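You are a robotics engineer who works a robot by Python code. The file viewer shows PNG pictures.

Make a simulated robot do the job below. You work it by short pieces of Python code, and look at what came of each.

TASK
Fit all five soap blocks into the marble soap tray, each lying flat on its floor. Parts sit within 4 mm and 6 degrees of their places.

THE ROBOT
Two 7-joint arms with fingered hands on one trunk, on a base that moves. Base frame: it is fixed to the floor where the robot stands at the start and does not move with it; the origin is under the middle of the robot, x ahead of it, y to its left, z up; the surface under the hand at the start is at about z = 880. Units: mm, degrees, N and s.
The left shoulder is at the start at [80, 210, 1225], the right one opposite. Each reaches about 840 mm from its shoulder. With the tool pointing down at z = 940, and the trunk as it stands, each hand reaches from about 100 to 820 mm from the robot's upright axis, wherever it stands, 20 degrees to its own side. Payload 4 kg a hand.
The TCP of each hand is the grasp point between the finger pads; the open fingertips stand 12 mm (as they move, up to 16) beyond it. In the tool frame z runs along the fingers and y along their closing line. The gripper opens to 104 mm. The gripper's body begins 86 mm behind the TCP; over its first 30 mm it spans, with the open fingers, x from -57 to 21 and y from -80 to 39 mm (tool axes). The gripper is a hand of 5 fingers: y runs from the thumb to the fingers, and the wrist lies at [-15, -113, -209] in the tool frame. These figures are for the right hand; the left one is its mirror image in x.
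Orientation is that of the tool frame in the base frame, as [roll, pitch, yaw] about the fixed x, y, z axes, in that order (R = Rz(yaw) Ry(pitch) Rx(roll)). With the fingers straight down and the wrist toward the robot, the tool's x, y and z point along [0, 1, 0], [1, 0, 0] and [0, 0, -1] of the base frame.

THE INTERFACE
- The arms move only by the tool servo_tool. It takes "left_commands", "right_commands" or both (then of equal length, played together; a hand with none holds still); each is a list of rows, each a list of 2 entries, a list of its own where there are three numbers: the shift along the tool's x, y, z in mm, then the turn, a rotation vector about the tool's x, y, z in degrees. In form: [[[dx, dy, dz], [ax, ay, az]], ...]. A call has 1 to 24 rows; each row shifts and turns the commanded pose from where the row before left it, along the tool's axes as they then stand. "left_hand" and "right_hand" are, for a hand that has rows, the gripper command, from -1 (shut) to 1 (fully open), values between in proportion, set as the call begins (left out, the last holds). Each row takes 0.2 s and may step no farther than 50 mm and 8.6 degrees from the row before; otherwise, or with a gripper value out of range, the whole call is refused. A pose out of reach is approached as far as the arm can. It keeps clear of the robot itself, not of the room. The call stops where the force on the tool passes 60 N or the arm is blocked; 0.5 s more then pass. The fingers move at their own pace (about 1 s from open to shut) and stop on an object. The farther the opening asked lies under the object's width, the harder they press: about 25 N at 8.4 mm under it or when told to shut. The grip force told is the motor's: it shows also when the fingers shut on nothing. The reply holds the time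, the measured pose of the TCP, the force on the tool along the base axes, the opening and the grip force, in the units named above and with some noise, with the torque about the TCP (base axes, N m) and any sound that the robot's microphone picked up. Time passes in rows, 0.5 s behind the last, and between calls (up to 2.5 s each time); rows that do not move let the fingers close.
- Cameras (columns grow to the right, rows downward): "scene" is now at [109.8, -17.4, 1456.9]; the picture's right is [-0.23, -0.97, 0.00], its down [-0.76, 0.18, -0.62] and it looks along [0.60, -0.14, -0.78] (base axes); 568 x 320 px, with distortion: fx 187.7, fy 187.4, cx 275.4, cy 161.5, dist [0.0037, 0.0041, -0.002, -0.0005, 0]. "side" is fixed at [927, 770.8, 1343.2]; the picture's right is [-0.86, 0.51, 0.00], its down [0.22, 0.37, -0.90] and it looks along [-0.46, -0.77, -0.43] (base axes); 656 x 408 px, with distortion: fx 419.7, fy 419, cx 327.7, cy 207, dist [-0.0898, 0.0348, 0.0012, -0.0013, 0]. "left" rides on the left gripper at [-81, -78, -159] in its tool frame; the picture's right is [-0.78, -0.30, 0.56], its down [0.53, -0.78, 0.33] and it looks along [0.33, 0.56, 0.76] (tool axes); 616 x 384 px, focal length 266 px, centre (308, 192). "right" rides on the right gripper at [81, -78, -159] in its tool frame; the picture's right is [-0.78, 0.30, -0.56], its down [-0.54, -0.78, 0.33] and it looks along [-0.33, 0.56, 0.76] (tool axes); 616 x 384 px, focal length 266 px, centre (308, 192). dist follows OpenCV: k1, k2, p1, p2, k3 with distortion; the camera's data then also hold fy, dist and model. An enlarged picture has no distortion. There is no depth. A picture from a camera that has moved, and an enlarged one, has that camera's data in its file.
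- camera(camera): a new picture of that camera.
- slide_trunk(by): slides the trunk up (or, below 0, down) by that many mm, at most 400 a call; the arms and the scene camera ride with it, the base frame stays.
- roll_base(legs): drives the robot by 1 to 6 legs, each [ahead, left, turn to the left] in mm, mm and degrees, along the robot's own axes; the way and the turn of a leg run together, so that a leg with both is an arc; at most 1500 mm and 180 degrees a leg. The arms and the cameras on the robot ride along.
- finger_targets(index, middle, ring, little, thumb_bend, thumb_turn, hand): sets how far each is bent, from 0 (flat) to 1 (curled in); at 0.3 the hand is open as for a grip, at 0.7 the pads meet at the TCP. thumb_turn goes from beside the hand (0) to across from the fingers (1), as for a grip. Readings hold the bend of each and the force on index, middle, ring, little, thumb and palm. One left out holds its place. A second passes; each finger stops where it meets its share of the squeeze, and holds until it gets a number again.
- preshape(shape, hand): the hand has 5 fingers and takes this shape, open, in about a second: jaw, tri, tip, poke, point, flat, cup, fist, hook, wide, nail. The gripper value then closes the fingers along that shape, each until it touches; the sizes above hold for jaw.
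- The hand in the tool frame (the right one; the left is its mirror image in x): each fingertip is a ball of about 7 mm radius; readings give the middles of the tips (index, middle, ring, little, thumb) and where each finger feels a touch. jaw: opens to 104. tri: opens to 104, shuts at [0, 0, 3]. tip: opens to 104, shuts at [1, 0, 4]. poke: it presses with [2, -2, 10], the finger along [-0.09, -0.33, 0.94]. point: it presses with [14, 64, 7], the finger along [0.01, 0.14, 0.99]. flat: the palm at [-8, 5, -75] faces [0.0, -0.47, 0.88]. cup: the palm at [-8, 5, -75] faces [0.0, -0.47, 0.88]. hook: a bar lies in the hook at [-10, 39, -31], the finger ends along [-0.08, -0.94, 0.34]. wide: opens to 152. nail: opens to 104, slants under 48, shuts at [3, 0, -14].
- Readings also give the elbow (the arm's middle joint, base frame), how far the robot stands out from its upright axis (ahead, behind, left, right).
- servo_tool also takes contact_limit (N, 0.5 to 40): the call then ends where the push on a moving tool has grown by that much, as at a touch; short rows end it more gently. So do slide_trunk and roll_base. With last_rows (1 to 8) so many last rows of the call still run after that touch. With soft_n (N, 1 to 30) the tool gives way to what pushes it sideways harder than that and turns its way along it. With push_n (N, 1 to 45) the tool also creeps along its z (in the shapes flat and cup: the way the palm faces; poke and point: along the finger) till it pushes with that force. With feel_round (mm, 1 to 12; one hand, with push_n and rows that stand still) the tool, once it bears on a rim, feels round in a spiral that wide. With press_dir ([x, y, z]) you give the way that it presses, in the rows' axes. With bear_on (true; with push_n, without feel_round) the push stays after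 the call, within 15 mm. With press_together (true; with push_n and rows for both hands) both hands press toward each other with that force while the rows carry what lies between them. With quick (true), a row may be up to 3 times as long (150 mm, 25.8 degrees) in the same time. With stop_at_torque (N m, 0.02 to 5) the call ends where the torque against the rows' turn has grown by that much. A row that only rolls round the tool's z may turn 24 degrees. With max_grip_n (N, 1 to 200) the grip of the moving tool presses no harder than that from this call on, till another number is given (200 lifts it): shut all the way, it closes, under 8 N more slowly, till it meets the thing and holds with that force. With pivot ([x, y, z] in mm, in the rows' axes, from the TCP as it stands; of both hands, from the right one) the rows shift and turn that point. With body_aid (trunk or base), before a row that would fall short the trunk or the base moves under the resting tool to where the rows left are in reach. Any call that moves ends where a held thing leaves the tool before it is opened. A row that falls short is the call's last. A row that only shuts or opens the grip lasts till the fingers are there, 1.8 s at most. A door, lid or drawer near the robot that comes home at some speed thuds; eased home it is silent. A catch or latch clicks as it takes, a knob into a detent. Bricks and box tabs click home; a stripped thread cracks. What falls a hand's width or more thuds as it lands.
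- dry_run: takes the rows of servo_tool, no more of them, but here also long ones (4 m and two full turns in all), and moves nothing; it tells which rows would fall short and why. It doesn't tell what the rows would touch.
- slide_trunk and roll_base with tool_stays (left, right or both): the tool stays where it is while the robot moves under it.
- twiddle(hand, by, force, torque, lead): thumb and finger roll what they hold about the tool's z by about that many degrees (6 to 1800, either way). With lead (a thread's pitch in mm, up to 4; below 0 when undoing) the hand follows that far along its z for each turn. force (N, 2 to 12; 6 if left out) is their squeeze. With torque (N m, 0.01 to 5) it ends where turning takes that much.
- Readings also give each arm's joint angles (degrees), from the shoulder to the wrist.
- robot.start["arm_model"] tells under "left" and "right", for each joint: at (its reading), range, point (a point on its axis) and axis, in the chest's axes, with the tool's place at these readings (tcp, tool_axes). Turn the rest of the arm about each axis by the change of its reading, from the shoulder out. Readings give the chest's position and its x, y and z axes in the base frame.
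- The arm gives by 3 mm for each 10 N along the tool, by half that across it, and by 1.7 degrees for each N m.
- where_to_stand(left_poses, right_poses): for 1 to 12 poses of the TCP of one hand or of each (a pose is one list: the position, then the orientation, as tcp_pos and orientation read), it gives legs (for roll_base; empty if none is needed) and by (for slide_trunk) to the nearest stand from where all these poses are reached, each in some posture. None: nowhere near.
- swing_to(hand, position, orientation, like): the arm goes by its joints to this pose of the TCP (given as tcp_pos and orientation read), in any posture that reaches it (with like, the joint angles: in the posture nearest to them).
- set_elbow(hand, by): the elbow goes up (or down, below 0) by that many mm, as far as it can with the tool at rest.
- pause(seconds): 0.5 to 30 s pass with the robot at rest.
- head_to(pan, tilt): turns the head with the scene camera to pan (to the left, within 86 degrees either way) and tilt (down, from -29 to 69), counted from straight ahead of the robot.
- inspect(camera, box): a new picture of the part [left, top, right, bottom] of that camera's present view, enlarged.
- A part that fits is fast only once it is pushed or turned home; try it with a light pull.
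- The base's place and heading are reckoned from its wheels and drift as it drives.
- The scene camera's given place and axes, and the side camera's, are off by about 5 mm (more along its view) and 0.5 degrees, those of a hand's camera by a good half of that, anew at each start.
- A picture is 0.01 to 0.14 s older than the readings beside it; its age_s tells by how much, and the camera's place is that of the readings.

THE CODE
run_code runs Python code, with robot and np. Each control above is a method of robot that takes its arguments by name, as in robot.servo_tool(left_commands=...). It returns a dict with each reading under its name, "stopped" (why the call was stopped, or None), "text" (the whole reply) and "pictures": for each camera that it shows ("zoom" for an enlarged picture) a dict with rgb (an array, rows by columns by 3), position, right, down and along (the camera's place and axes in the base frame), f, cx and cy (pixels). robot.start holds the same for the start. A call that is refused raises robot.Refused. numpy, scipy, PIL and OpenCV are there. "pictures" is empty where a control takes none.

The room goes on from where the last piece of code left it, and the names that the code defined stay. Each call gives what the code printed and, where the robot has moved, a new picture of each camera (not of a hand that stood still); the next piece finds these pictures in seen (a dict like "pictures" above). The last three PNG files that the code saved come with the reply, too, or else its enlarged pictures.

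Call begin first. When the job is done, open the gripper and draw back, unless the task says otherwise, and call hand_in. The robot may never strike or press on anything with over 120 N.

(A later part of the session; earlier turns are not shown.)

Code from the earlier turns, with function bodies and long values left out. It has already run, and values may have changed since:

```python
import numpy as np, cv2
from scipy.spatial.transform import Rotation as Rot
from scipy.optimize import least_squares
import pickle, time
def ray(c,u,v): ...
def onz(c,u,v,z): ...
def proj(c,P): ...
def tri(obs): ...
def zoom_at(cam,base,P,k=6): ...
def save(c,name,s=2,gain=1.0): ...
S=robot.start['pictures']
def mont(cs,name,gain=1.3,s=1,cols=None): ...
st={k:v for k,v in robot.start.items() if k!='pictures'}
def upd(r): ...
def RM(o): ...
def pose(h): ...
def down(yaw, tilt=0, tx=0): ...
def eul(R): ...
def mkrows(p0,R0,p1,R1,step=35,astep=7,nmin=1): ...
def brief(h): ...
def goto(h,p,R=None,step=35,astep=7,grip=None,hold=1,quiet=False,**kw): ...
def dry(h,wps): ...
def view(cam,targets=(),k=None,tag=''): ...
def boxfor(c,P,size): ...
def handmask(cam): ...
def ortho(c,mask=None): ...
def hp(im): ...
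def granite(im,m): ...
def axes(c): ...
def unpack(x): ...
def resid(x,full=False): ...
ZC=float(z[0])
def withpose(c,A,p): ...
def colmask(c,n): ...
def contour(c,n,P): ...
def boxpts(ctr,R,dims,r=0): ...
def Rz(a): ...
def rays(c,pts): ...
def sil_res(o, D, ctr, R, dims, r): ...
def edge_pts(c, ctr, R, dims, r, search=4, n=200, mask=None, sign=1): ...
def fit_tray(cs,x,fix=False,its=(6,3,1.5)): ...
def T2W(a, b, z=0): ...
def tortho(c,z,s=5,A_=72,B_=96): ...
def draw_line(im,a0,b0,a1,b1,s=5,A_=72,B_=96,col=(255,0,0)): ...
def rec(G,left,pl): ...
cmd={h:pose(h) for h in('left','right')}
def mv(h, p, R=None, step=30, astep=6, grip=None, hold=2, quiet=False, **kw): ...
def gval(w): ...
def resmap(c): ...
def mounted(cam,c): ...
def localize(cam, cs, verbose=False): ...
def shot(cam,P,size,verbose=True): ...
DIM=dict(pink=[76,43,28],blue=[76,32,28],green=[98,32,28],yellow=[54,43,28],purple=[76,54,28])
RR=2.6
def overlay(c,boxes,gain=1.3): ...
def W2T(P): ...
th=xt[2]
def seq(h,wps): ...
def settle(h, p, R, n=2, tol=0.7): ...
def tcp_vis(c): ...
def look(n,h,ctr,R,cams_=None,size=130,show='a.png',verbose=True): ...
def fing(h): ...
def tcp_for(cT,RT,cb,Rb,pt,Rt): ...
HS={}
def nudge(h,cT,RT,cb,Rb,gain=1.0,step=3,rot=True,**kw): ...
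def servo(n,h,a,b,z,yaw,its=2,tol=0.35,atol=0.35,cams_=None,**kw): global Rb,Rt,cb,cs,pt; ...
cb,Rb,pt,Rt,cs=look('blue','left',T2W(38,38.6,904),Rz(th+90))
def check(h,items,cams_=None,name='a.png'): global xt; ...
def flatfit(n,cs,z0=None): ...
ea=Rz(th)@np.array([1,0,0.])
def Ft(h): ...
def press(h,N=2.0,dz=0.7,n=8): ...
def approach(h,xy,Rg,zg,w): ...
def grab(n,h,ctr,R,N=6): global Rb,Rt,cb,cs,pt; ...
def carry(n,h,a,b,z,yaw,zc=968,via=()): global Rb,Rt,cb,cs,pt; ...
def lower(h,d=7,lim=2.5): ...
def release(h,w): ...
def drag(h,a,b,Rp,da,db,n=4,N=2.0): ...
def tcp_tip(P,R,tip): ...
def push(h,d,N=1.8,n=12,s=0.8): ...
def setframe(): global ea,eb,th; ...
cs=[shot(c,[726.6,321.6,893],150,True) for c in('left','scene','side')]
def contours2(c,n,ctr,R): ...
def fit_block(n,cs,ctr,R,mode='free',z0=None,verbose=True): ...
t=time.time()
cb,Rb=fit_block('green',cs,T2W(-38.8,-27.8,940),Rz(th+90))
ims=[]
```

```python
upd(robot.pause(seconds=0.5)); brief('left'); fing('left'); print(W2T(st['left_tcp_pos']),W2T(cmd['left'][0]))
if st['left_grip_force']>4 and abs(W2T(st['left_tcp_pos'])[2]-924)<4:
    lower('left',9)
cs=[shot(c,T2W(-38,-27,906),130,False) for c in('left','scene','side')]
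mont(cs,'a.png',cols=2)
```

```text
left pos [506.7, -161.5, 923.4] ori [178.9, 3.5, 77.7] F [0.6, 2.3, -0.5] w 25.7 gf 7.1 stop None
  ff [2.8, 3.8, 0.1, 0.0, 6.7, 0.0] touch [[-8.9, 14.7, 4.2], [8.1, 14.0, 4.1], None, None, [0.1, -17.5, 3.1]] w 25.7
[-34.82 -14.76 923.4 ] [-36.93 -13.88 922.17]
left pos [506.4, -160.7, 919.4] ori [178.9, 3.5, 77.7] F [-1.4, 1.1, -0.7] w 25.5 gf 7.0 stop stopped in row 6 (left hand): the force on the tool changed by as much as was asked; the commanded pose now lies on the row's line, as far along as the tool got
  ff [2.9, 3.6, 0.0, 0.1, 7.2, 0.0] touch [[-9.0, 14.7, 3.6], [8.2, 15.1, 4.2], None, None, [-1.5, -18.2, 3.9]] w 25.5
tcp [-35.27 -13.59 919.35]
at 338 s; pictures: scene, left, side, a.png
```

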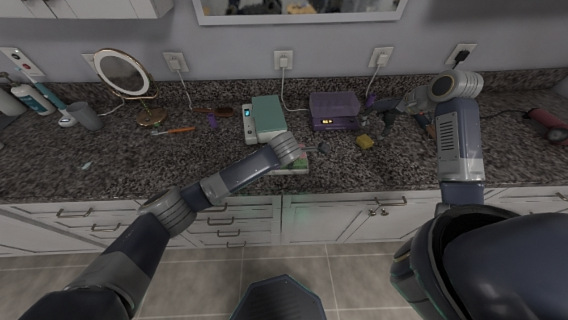

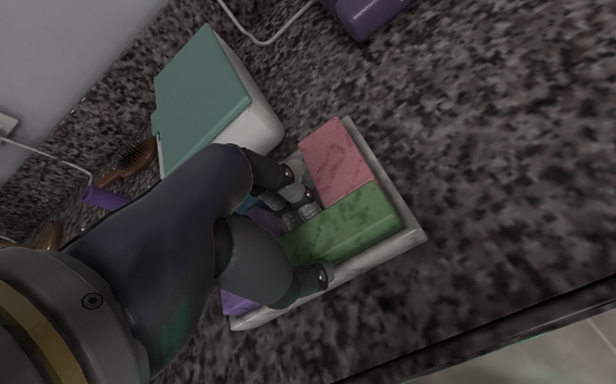

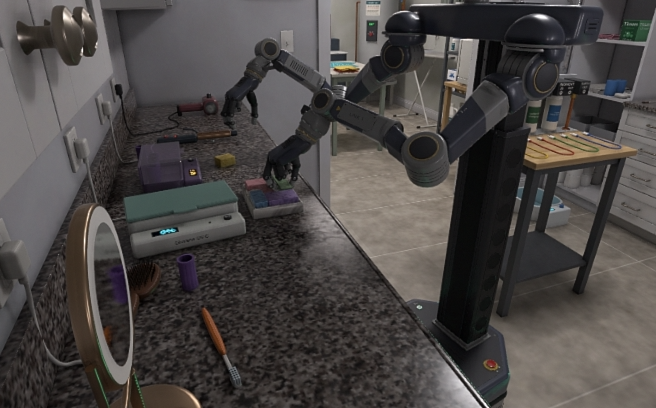

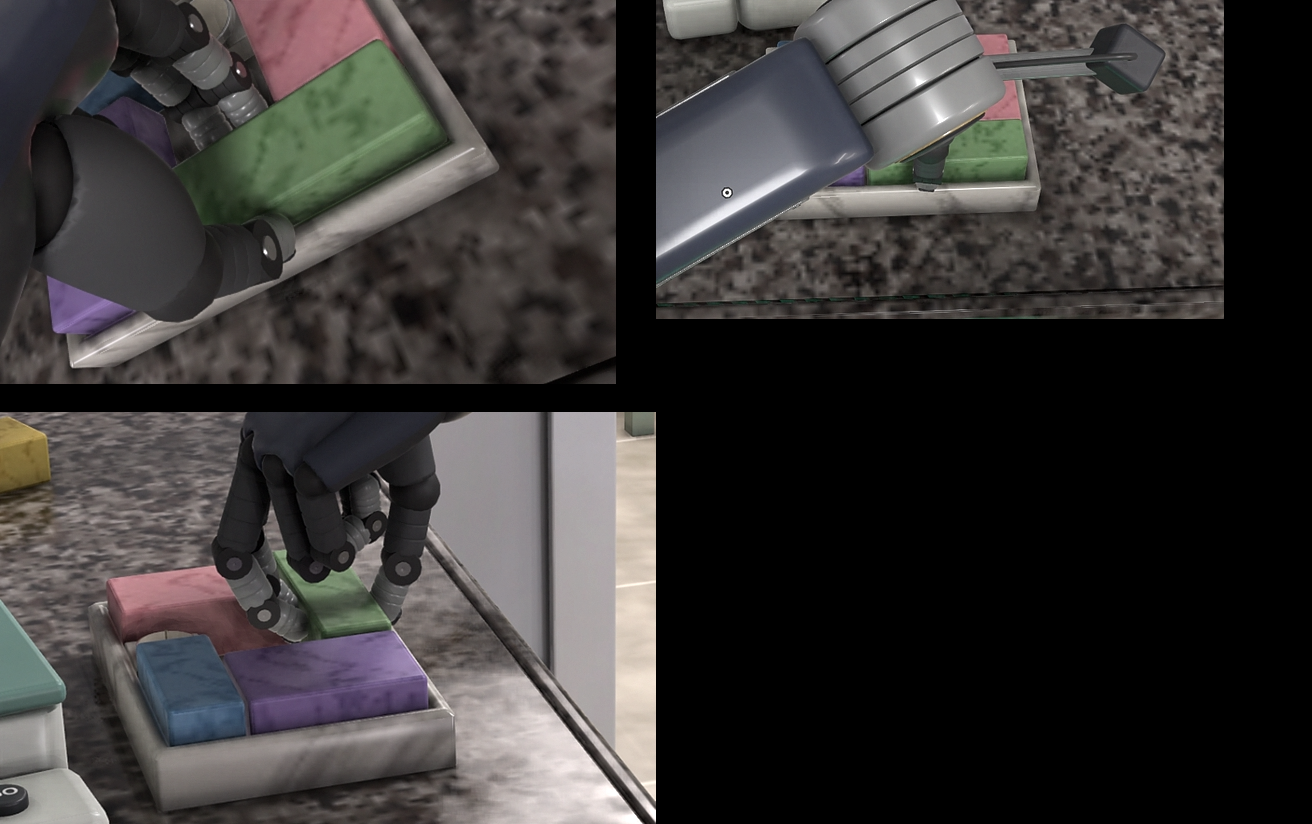

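```python
p,R=cmd['left']
mv('left',p+[0,0,0.5],grip=gval(39),hold=5,quiet=True); fing('left')
mv('left',p+[0,0,2.0],hold=2,quiet=True)
push('left',-ea,N=1.0,n=11,s=0.8)
mv('left',cmd['left'][0]+ea*4,step=2,hold=1,quiet=True)
mv('left',cmd['left'][0]+[0,0,32],step=4,hold=0,contact_limit=4)
mv('left',[545,-70,1005],down(35),hold=3)
cs,out=check('left',['blue','pink','purple','green'])
```

```text
ff [0.0, 0.0, 0.0, 0.0, 0.1, 0.0] touch [[-9.0, 14.7, 3.6], [8.2, 15.1, 4.2], None, None, [-1.5, -18.2, 3.9]] w 37.6
 push [-37.02 -13.97 920.3 ] [-0.6  0.9 -0.1] [0.0, 0.0, 0.0, 0.0, 0.0, 0.1]
 push [-37.2  -14.62 922.9 ] [ 0.2 -0.7 -0.1] [0.1, 0.0, 0.1, 0.0, 0.1, 0.0]
 push [-37.1 -14.6 922.9] [ 0.2 -0.2 -0.3] [0.1, 0.0, 0.0, 0.0, 0.0, 0.0]
 push [-38.12 -13.07 920.8 ] [-0.1  0.2 -0.3] [0.0, 0.0, 0.0, 0.0, 0.0, 0.1]
 push [-39.08 -15.92 919.8 ] [0.4 0.5 0.2] [0.0, 0.0, 0.1, 0.0, 0.0, 0.0]
 push [-38.82 -15.66 921.6 ] [-0.6  0.5  0.5] [0.0, 0.0, 0.0, 0.0, 0.1, 0.0]
 push [-41.36 -14.74 922.5 ] [-0.2 -0.5  0. ] [0.3, 0.0, 0.0, 0.0, 0.0, 0.0]
 push [-41.83 -15.45 921.5 ] [0.5 0.4 0.4] [0.2, 0.1, 0.0, 0.0, 0.1, 0.0]
 push [-42.06 -15.8  920.5 ] [1.5 0.7 0. ] [0.5, 0.4, 0.0, 0.0, 0.0, 0.0]
 push [-42.43 -14.45 921.1 ] [2.4 0.4 0.4] [1.2, 0.6, 0.1, 0.1, 0.1, 0.1]
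left pos [500.7, -159.6, 952.5] ori [178.9, 3.5, 77.7] F [0.3, 0.1, -1.0] w 38.2 gf 0.1 stop None
left pos [545.2, -70.0, 1006.1] ori [179.8, -0.1, 35.0] F [-0.7, -0.3, 0.3] w 38.2 gf 0.1 stop None
blue in tray [ 38.99  38.56 904.66] vs (38.5, 38.5) ang [-0.29 -0.02 -0.13]
pink in tray [ 16.66 -55.28 904.97] vs (16.5, -55) ang [-0.07  0.03  0.2 ]
purple in tray [-16.95  49.88 904.94] vs (-16.5, 49.5) ang [ 0.09 -0.05  0.21]
green in tray [-39.04 -26.58 904.77] vs (-38.5, -27.5) ang [-0.12 -0.3   0.19]
tray [ 543.79 -153.86  -11.35] moved [0.04 0.04 0.02] 0.16
at 355 s; pictures: scene, left, side, a.png
```

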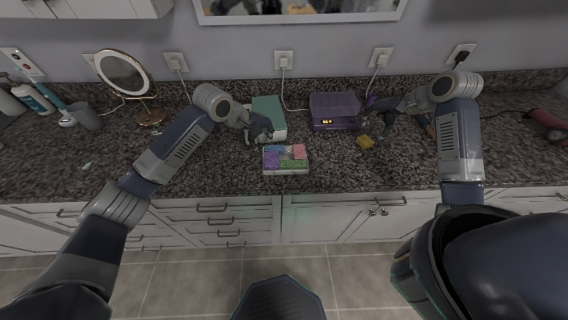

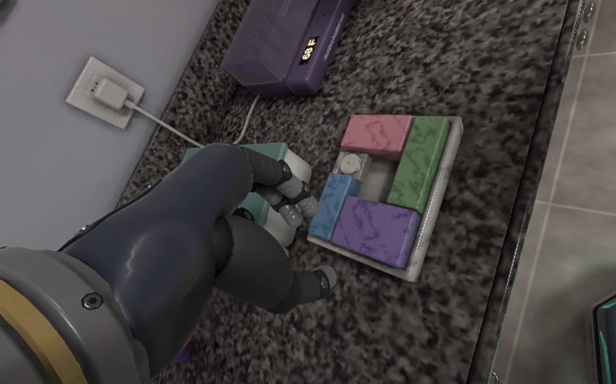

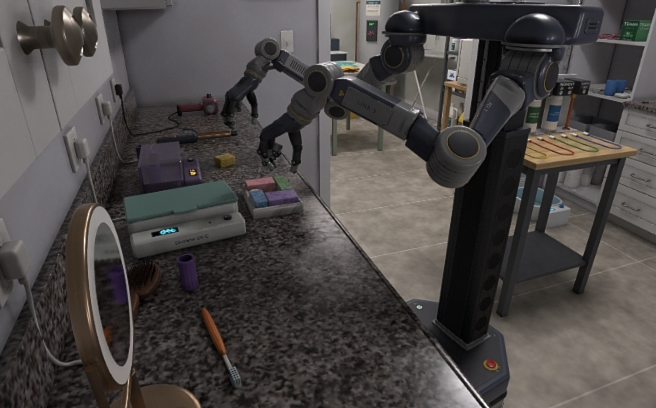

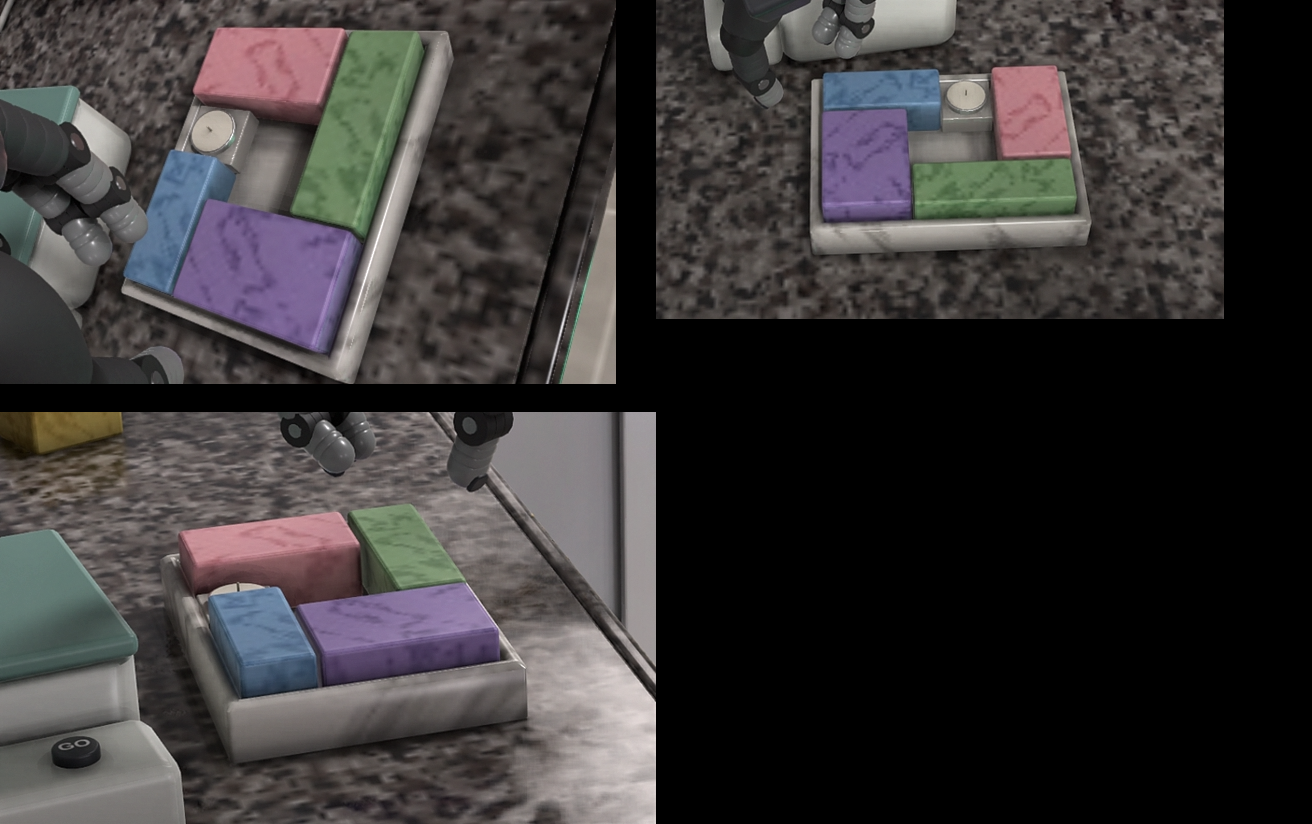

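```python
mv('left',[500,330,1040],down(70),hold=1)
mv('right',[535,-505,1000],down(100.5),hold=3,grip=gval(70))
cs=[shot(c,[554.4,-498.2,893],120,True) for c in('right','scene','side')]
c_,R_=fit_block('yellow',cs,[554.4,-498.2,893],Rz(10.5),'flat',z0=ZC)
approach('right',c_[:2],down(eul(R_)[2]+90,-1.5),904,70)
grab('yellow','right',c_,R_,6)
```

```text
left pos [498.6, 328.2, 1038.2] ori [-180.0, 0.1, 69.8] F [0.9, 0.3, 0.8] w 38.2 gf 0.1 stop None
right pos [537.3, -505.5, 999.4] ori [179.7, 0.0, 101.0] F [0.6, 0.1, 0.2] w 70.1 gf 0.1 stop None
right 252 corr [-0.22  1.76 -0.06 -0.03  0.14  0.08] res 0.04
scene 486 corr [-0.26  0.32 -0.18  0.02  0.01  0.  ] res 0.05
side 121 corr [-0.3  -0.3   0.27  0.01 -0.01 -0.  ] res 0.05
yellow ctr [ 554.55 -498.13  893.05] rpy [ 0.   0.  10.5] [('right', 148, 148, 0), ('scene', 250, 263, 0), ('side', 244, 246, 0)]
off [2.17 1.6  1.73] [-0.05  0.14  0.27]
tcp [ 553.68 -498.71  905.65] [178.47   0.02 100.48]
tcp [ 553.99 -497.84  904.92] [178.47   0.02 100.49]
tcp [ 554.94 -498.26  903.53] [178.51   0.05 100.46]
  ff [2.8, 3.3, 0.1, 0.0, 6.0, 0.0] touch [[10.2, 25.3, 3.8], [-7.1, 24.7, 4.0], None, None, [0.1, -28.7, 3.3]] w 48.3
right pos [555.6, -499.5, 910.1] ori [178.3, 0.1, 100.4] F [0.1, -0.2, -1.0] w 48.3 gf 6.0 stop None
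  ff [2.8, 3.1, 0.0, 0.1, 6.0, 0.1] touch [[8.8, 25.4, 3.2], [-8.0, 24.6, 4.3], None, None, [0.0, -28.4, 3.1]] w 48.3
yellow ctr [ 552.24 -498.44  899.14] rpy [-1.48  0.4  10.02] [('right', 139, 182, 0), ('scene', 181, 233, 2), ('side', 94, 147, 11)]
 tcp [ 555.1  -498.19  910.12] [178.49   0.03 100.46] cmd [ 555.68 -497.9   910.94] [178.5   0.  100.5]
 in hand [ 0.28 -3.14 10.9 ] [178.54  -1.91  90.44]  in tray [  76.25 -336.11  899.14] yaw 21.39
at 372 s; pictures: scene, right, left, side, a.png
```

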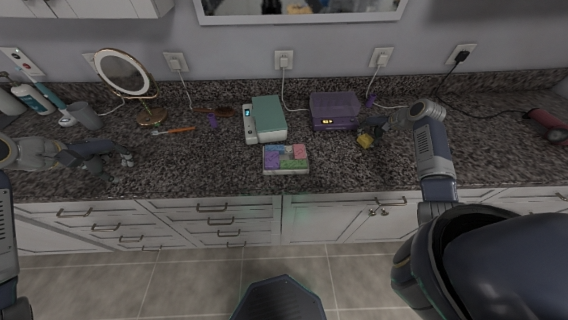

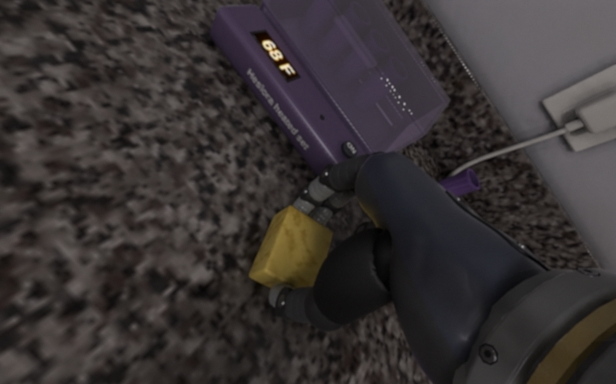

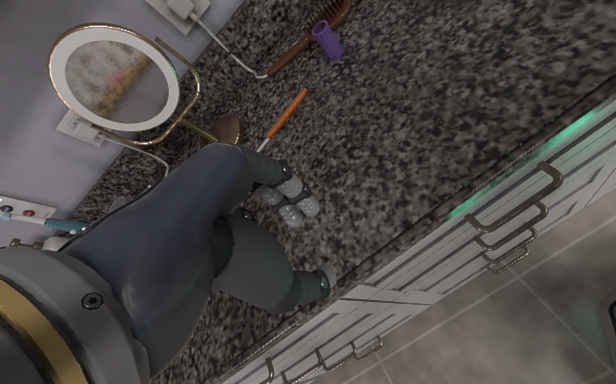

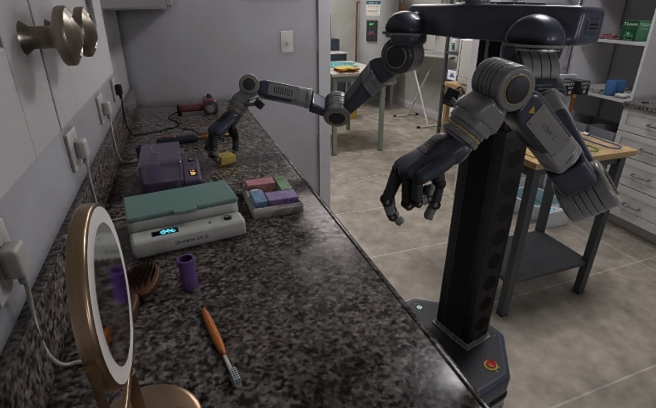

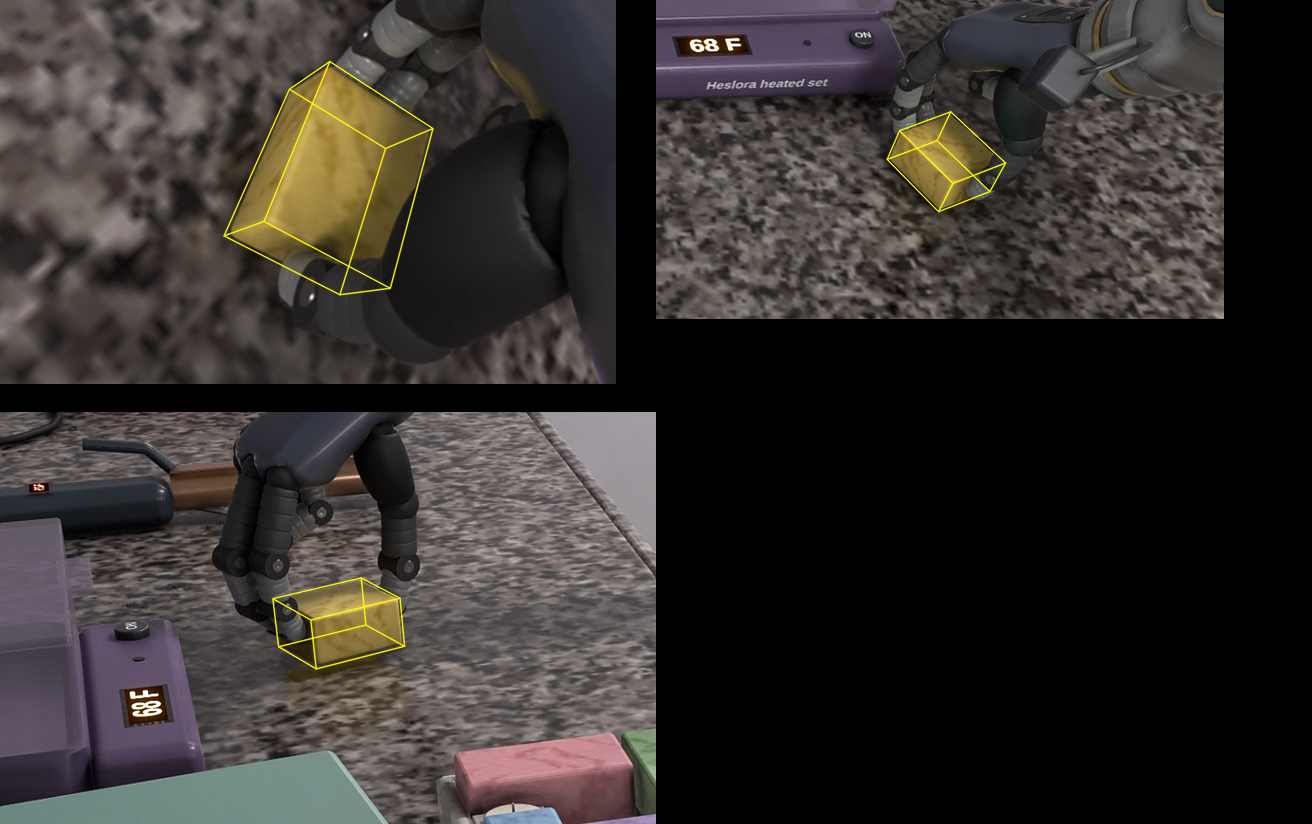

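```python
r=carry('yellow','right',-0.6,-5.4,948,90,zc=975,via=[([525,-350,975],down(130,-1.5))])
if not r['stopped']:
    r=servo('yellow','right',-0.6,-5.4,941,90,its=1,gain=0.8); print(HS['q'])
    r=servo('yellow','right',-0.6,-5.4,937,90,its=1,gain=0.6,contact_limit=2.5); print(HS['q'])
mont(cs,'b.png',cols=2)
```

```text
to [ 543.17 -156.46  958.98] [178.08  -1.45 169.07]
right pos [544.4, -158.5, 957.6] ori [178.1, -1.3, 168.8] F [-0.2, 0.3, -0.2] w 48.2 gf 6.5 stop None
  ff [2.7, 3.0, 0.0, 0.0, 5.8, 0.0] touch [[8.9, 25.3, 4.3], [-8.4, 25.2, 4.3], None, None, [0.0, -28.7, 3.0]] w 48.2
yellow ctr [ 542.16 -158.85  947.56] rpy [ 0.93 -0.44 79.19] [('right', 122, 174, 0), ('scene', 128, 164, 0), ('side', 90, 143, 0)]
 tcp [ 543.26 -156.48  958.34] [178.17  -1.17 168.79] cmd [ 543.17 -156.46  958.98] [178.08  -1.45 169.07]
 in hand [ 0.4  -2.88 10.7 ] [179.77  -1.4   89.58]  in tray [ -0.58  -5.17 947.56] yaw 90.56
block [  0.1   -4.88 940.74] ang [0.36 0.14 0.6 ] inhand [ 0.33 -2.9  10.74] F [0.1, -0.2, -0.4] ff [2.8, 3.1, 0.0, 0.0, 5.9, 0.1]
[('right', 124, 174, 0), ('scene', 126, 164, 0), ('side', 86, 149, 0)]
block [ -1.61  -4.95 936.74] ang [-0.16  0.21  0.19] inhand [ 0.39 -2.94 10.65] F [0.1, 0.3, -0.9] ff [2.9, 3.1, 0.0, 0.0, 5.8, 0.1]
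[('right', 122, 172, 0), ('scene', 130, 161, 0), ('side', 81, 141, 0)]
at 385 s; pictures: scene, right, side, a.png, b.png
```

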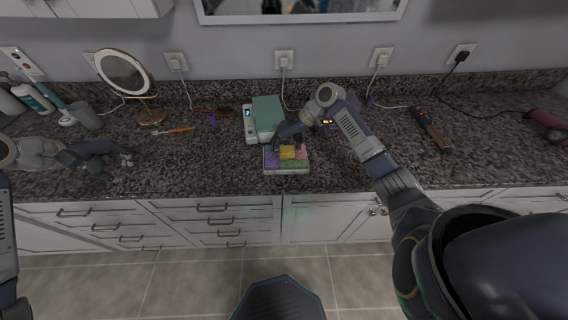

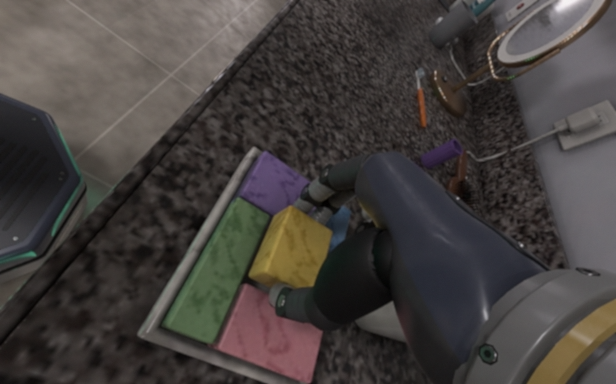

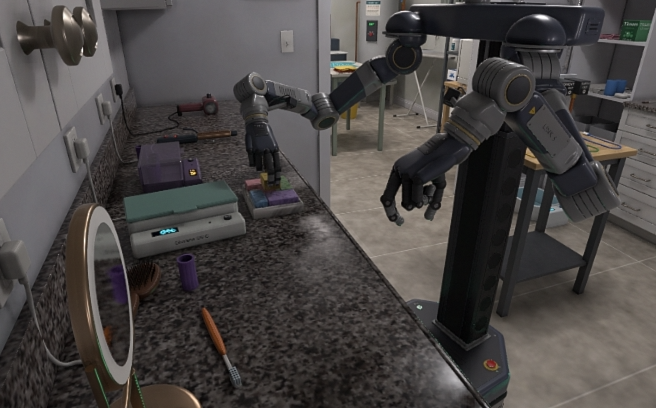

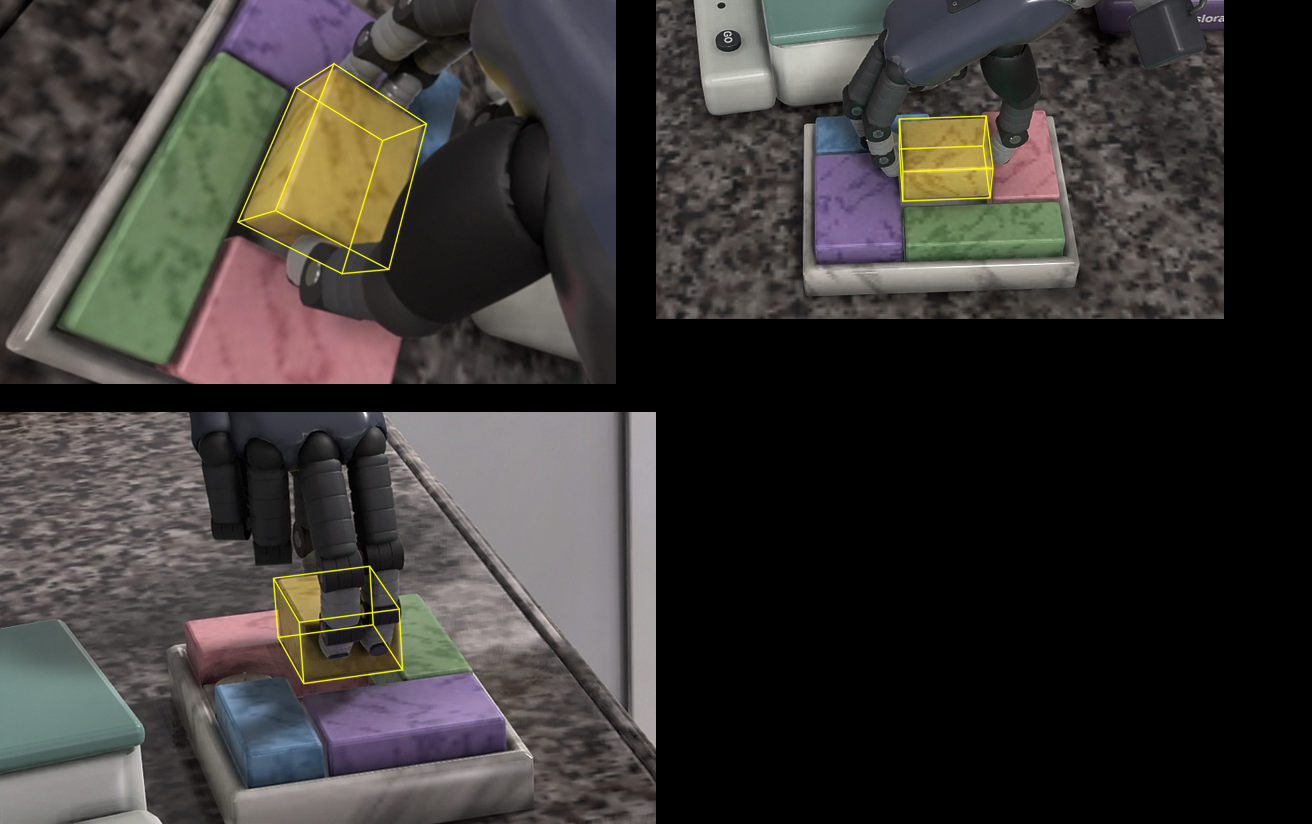

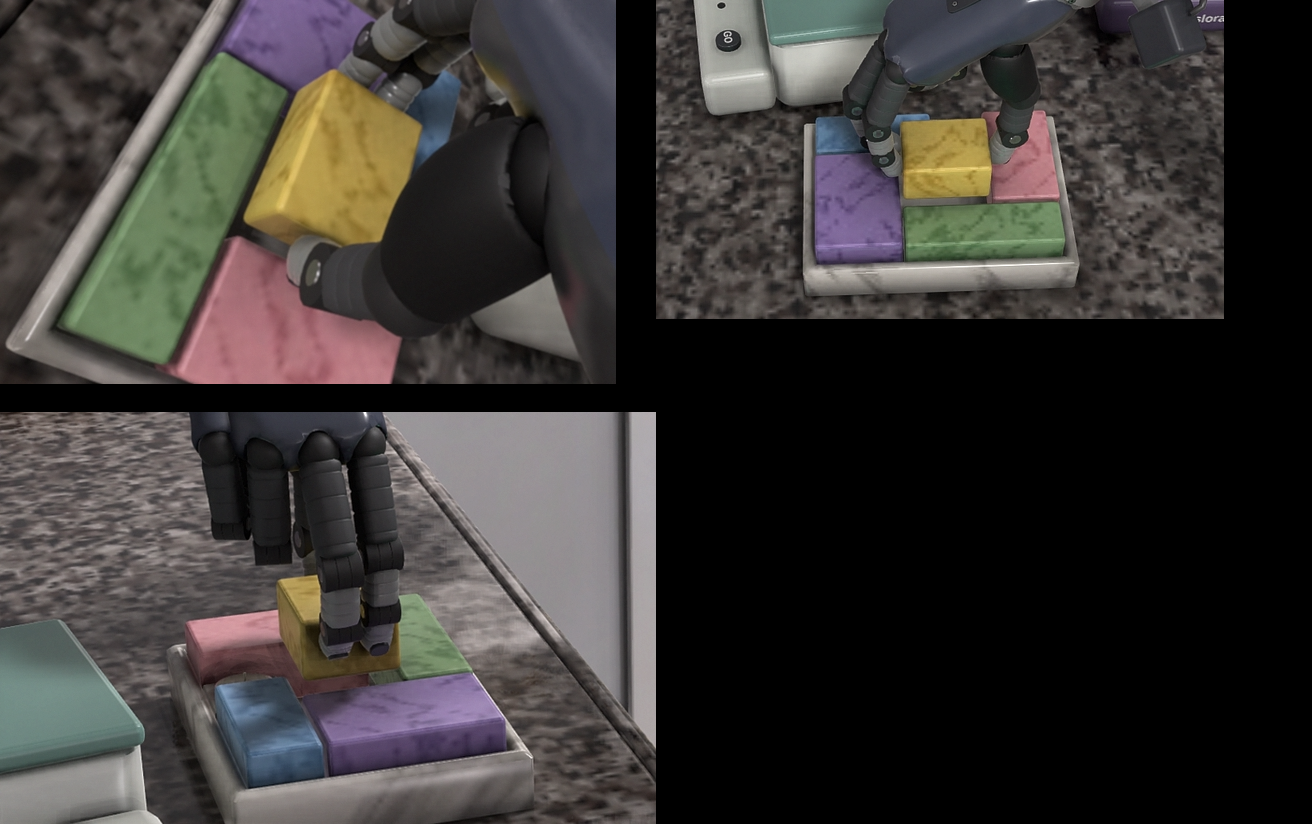

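```python
for zz in (934,931,927,923.5):
    r=servo('yellow','right',-0.5,-5.4,zz,90,its=1,gain=0.55,contact_limit=2.5,step=1.5); print('   ',HS['q'])
    if r['stopped']: break
if not r['stopped']:
    lower('right',6)
cb,Rb,pt,Rt,cs=look('yellow','right',T2W(-0.5,-5.4,921),Rz(th+90))
mont(cs,'b.png',cols=2)
```

```text
block [ -0.73  -5.4  934.3 ] ang [-0.5   0.61  0.14] inhand [ 0.43 -2.82 10.73] F [0.5, 0.2, -0.6] ff [2.8, 3.1, 0.1, 0.0, 5.9, 0.0]
    [('right', 123, 174, 0), ('scene', 131, 163, 0), ('side', 104, 193, 0)]
block [ -0.12  -6.26 930.59] ang [-0.86  0.1  -0.53] inhand [ 0.28 -2.88 10.79] F [0.2, 0.5, -1.2] ff [2.8, 3.1, 0.0, 0.0, 5.9, 0.1]
    [('right', 123, 173, 0), ('scene', 123, 161, 0), ('side', 120, 208, 0)]
block [ -0.59  -5.65 928.06] ang [-0.32  1.09  0.44] inhand [ 0.25 -2.88 10.54] F [-0.3, -0.6, -0.6] ff [2.8, 3.0, 0.0, 0.1, 6.0, 0.1]
    [('right', 109, 173, 0), ('scene', 119, 162, 0), ('side', 62, 205, 0)]
block [ -0.65  -5.77 922.7 ] ang [ 0.1 -1.5 -0.9] inhand [ 0.41 -2.98 10.89] F [-0.3, 0.2, 0.9] ff [2.7, 3.0, 0.1, 0.0, 7.4, 0.0]
    [('right', 65, 157, 0), ('scene', 85, 159, 0), ('side', 58, 156, 0)]
right pos [542.1, -158.6, 933.2] ori [177.7, 0.6, 168.1] F [-0.4, -0.2, -1.0] w 48.8 gf 5.7 stop stopped in row 3 (right hand): the force on the tool changed by as much as was asked; the commanded pose now lies on the row's line, as far along as the tool got
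  ff [2.9, 2.6, 0.1, 0.0, 5.8, 0.0] touch [[9.0, 25.0, 3.8], [-8.7, 24.7, 4.0], None, None, [0.4, -28.8, 2.8]] w 48.8
tcp [ -0.33  -3.34 933.82]
yellow ctr [ 542.02 -159.6   922.99] rpy [-0.32 -0.56 77.67] [('right', 65, 160, 0), ('scene', 82, 154, 0), ('side', 57, 164, 0)]
 tcp [ 542.75 -157.1   933.82] [177.78   0.71 168.11] cmd [ 542.1 -158.6  933.2] [177.7   0.6 168.1]
 in hand [ 0.34 -3.01 10.72] [-179.63   -1.66   90.45]  in tray [ -0.57  -5.93 922.99] yaw 89.04
at 393 s; pictures: scene, right, side, a.png, b.png
```

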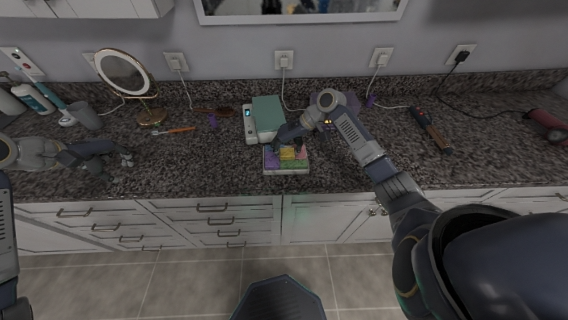

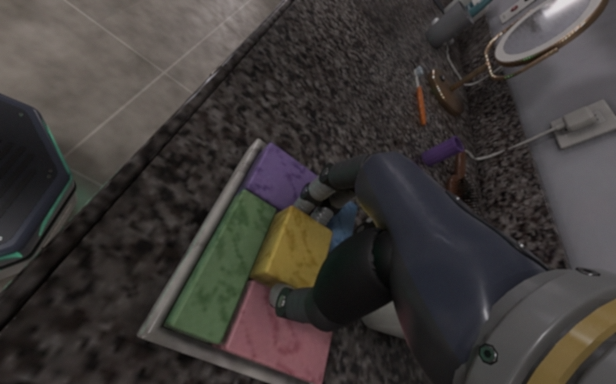

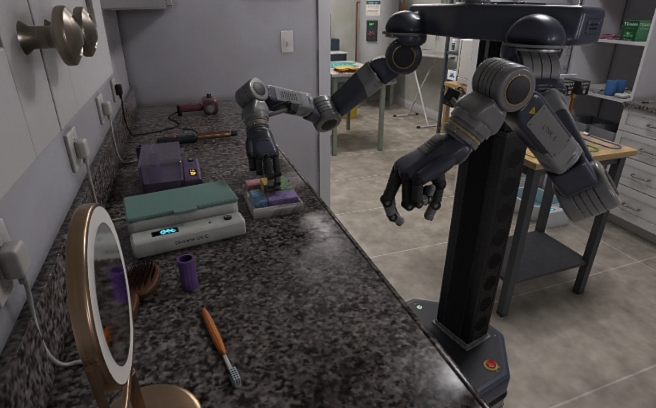

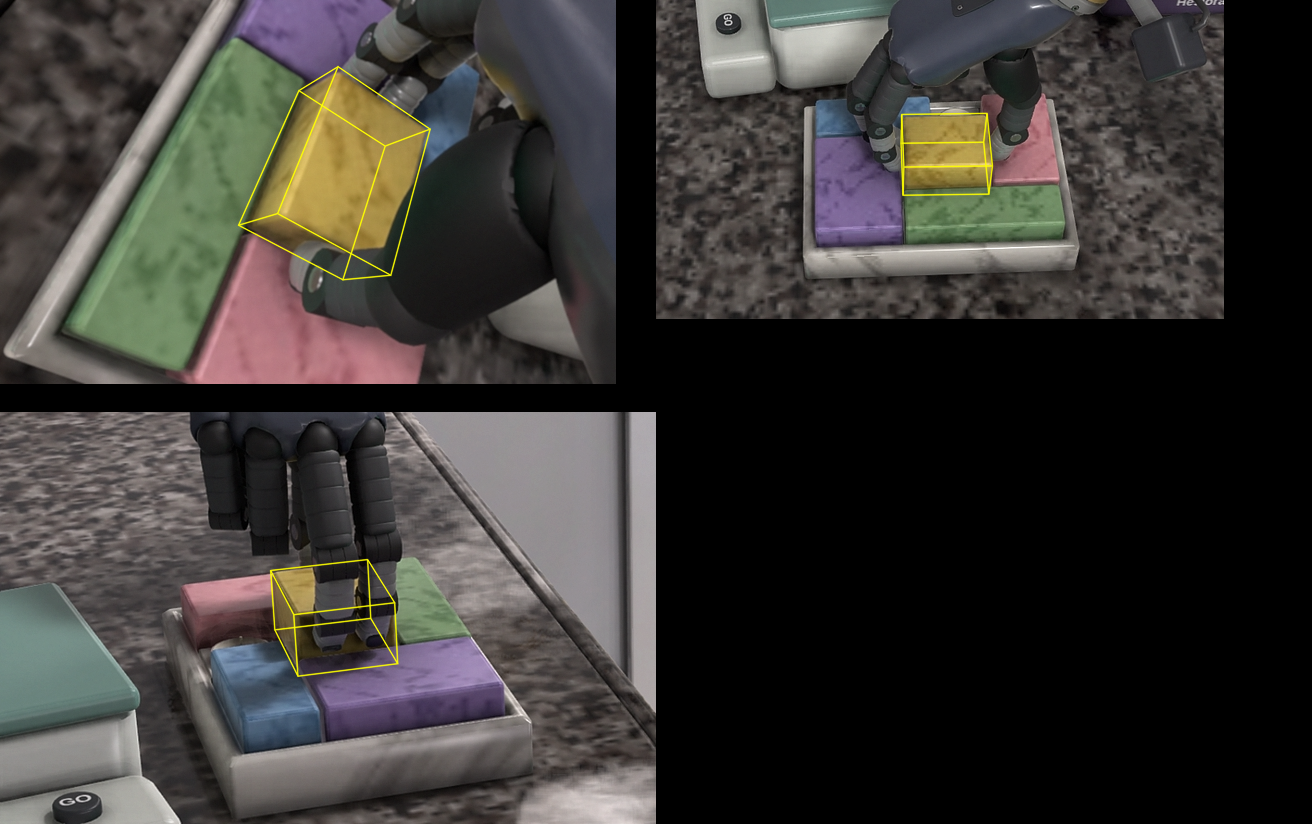

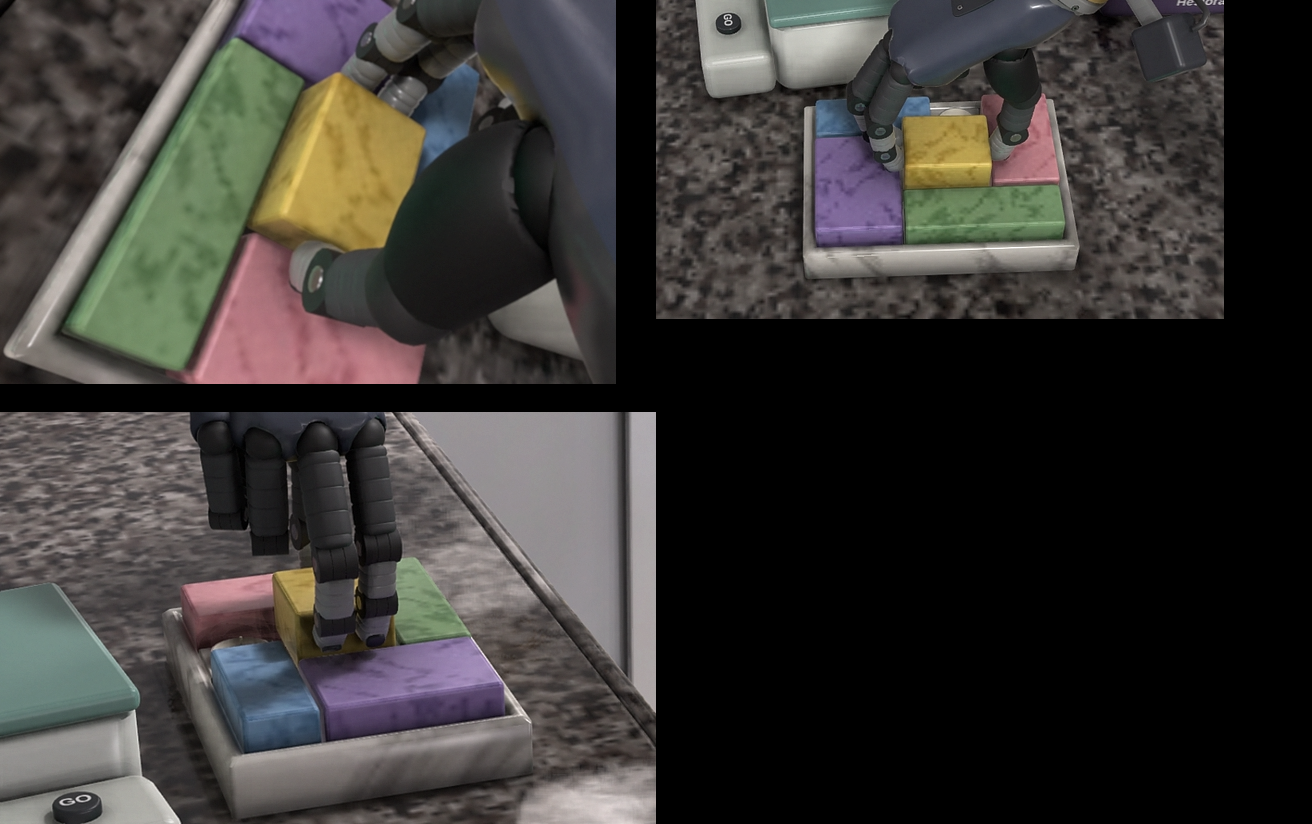

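```python
p,R=cmd['right']
r=mv('right',p+[0,0,0.6],grip=gval(59),hold=6,quiet=True); fing('right'); print([l for l in r['text'].split('\n') if 'sound' in l.lower() or 'heard' in l.lower()])
mv('right',p+[0,0,30],step=4,hold=0,contact_limit=4)
mv('right',[545,-200,1015],down(125),hold=3)
cs,out=check('right',['blue','pink','purple','green','yellow'])
```

```text
ff [0.1, 0.0, 0.0, 0.0, 0.1, 0.0] touch [[9.0, 25.0, 3.8], [-8.7, 24.7, 4.0], None, None, [0.4, -28.8, 2.8]] w 58.4
[]
right pos [542.0, -157.4, 962.8] ori [177.6, 0.8, 168.2] F [-0.9, -0.6, 0.1] w 58.4 gf 0.1 stop None
right pos [546.5, -198.3, 1016.6] ori [180.0, 0.2, 125.1] F [1.0, -0.1, 0.8] w 58.4 gf 0.1 stop None
blue in tray [ 39.07  38.06 904.78] vs (38.5, 38.5) ang [0.11 0.42 0.1 ]
pink in tray [ 17.06 -55.82 904.85] vs (16.5, -55) ang [ 0.23 -0.05  0.25]
purple in tray [-16.48  49.54 904.73] vs (-16.5, 49.5) ang [-0.33  0.11 -0.13]
green in tray [-38.63 -26.97 905.22] vs (-38.5, -27.5) ang [ 0.64 -0.15 -0.25]
yellow in tray [ -1.05  -4.98 904.77] vs (0, -5.5) ang [-0.2   0.55  1.01]
tray [ 544.14 -154.18  -11.3 ] moved [ 0.39 -0.28  0.07] 0.19
at 399 s; pictures: scene, right, side, a.png
```

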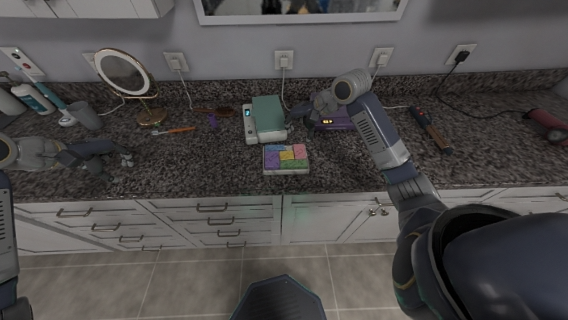

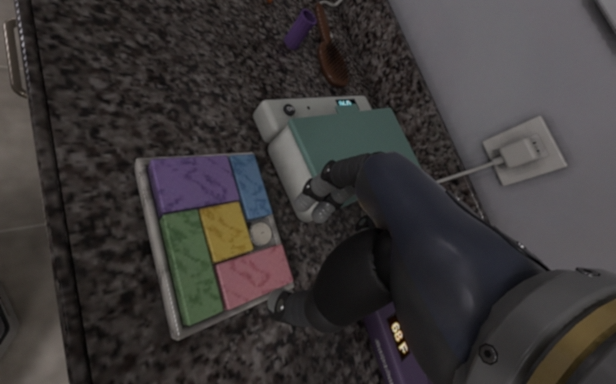

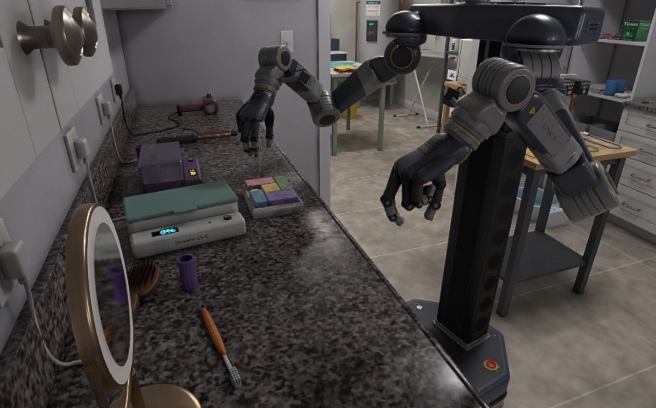

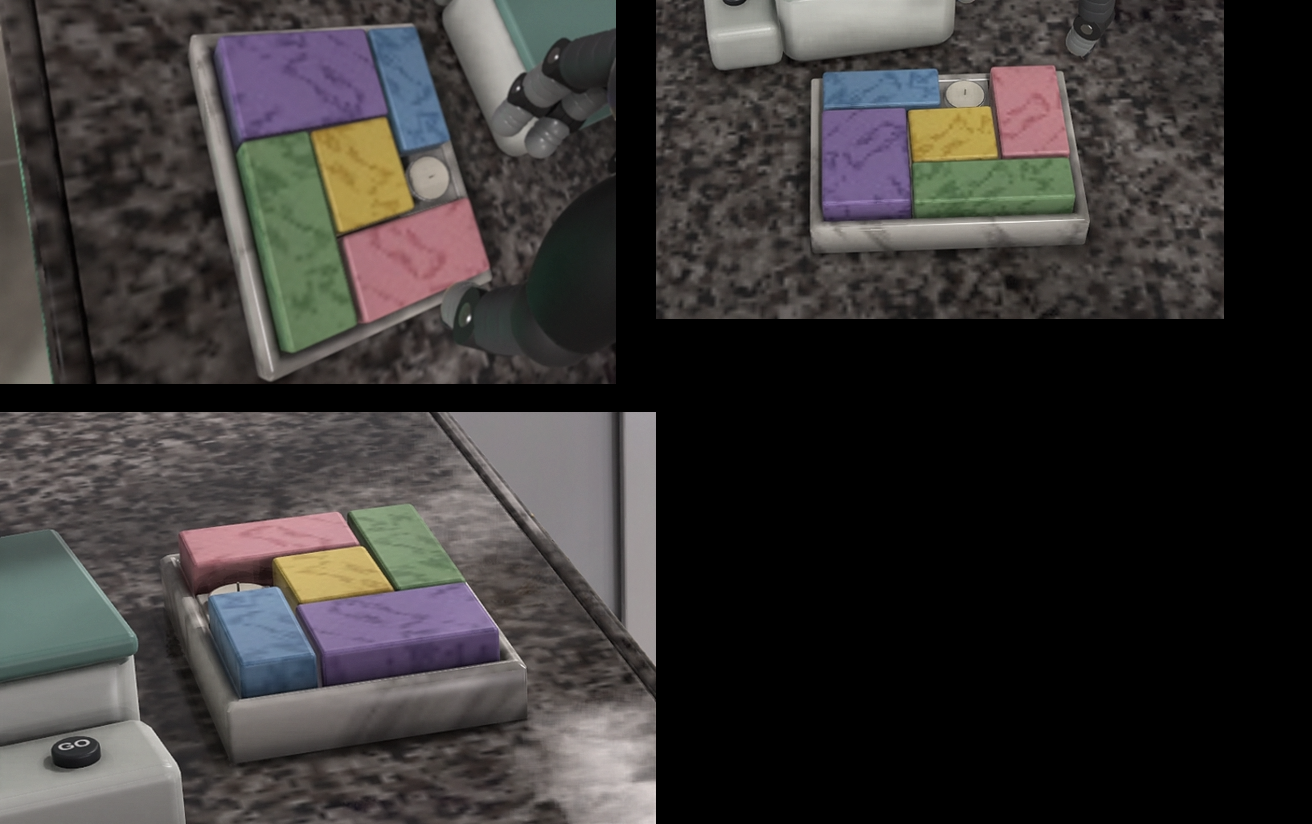

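```python
mv('right',[440,-420,1090],down(90),grip=1,hold=3)
mv('left',[440,340,1090],down(90),grip=1,hold=3)
upd(robot.pause(seconds=2))
cs,out=check('right',['blue','pink','purple','green','yellow'],cams_=('scene','side'),name='a.png')
now={k:robot.camera(camera=k)['pictures'][k] for k in('side','scene')}
mont([S['side'],now['side'],S['scene'],now['scene']],'b.png',1.2,1.4,cols=2)
```

```text
right pos [440.1, -421.3, 1087.6] ori [179.8, -0.1, 89.9] F [0.6, 0.4, -0.6] w 101.2 gf 0.1 stop None
left pos [442.1, 339.9, 1090.2] ori [-179.7, -0.2, 89.9] F [-0.9, -0.2, 0.5] w 102.2 gf 0.1 stop None
blue in tray [ 38.94  38.23 904.74] vs (38.5, 38.5) ang [-0.01  0.16 -0.09]
pink in tray [ 16.84 -55.45 904.79] vs (16.5, -55) ang [-0.59 -0.03  0.11]
purple in tray [-16.47  49.36 904.46] vs (-16.5, 49.5) ang [-0.89  0.08 -0.25]
green in tray [-38.91 -26.7  904.81] vs (-38.5, -27.5) ang [-0.14 -0.04  0.17]
yellow in tray [ -1.2   -4.88 904.82] vs (0, -5.5) ang [-0.17  0.2   1.09]
tray [ 543.8  -154.06  -11.32] moved [ 0.05 -0.16  0.05] 0.19
at 406 s; pictures: scene, right, left, side, a.png, b.png
```

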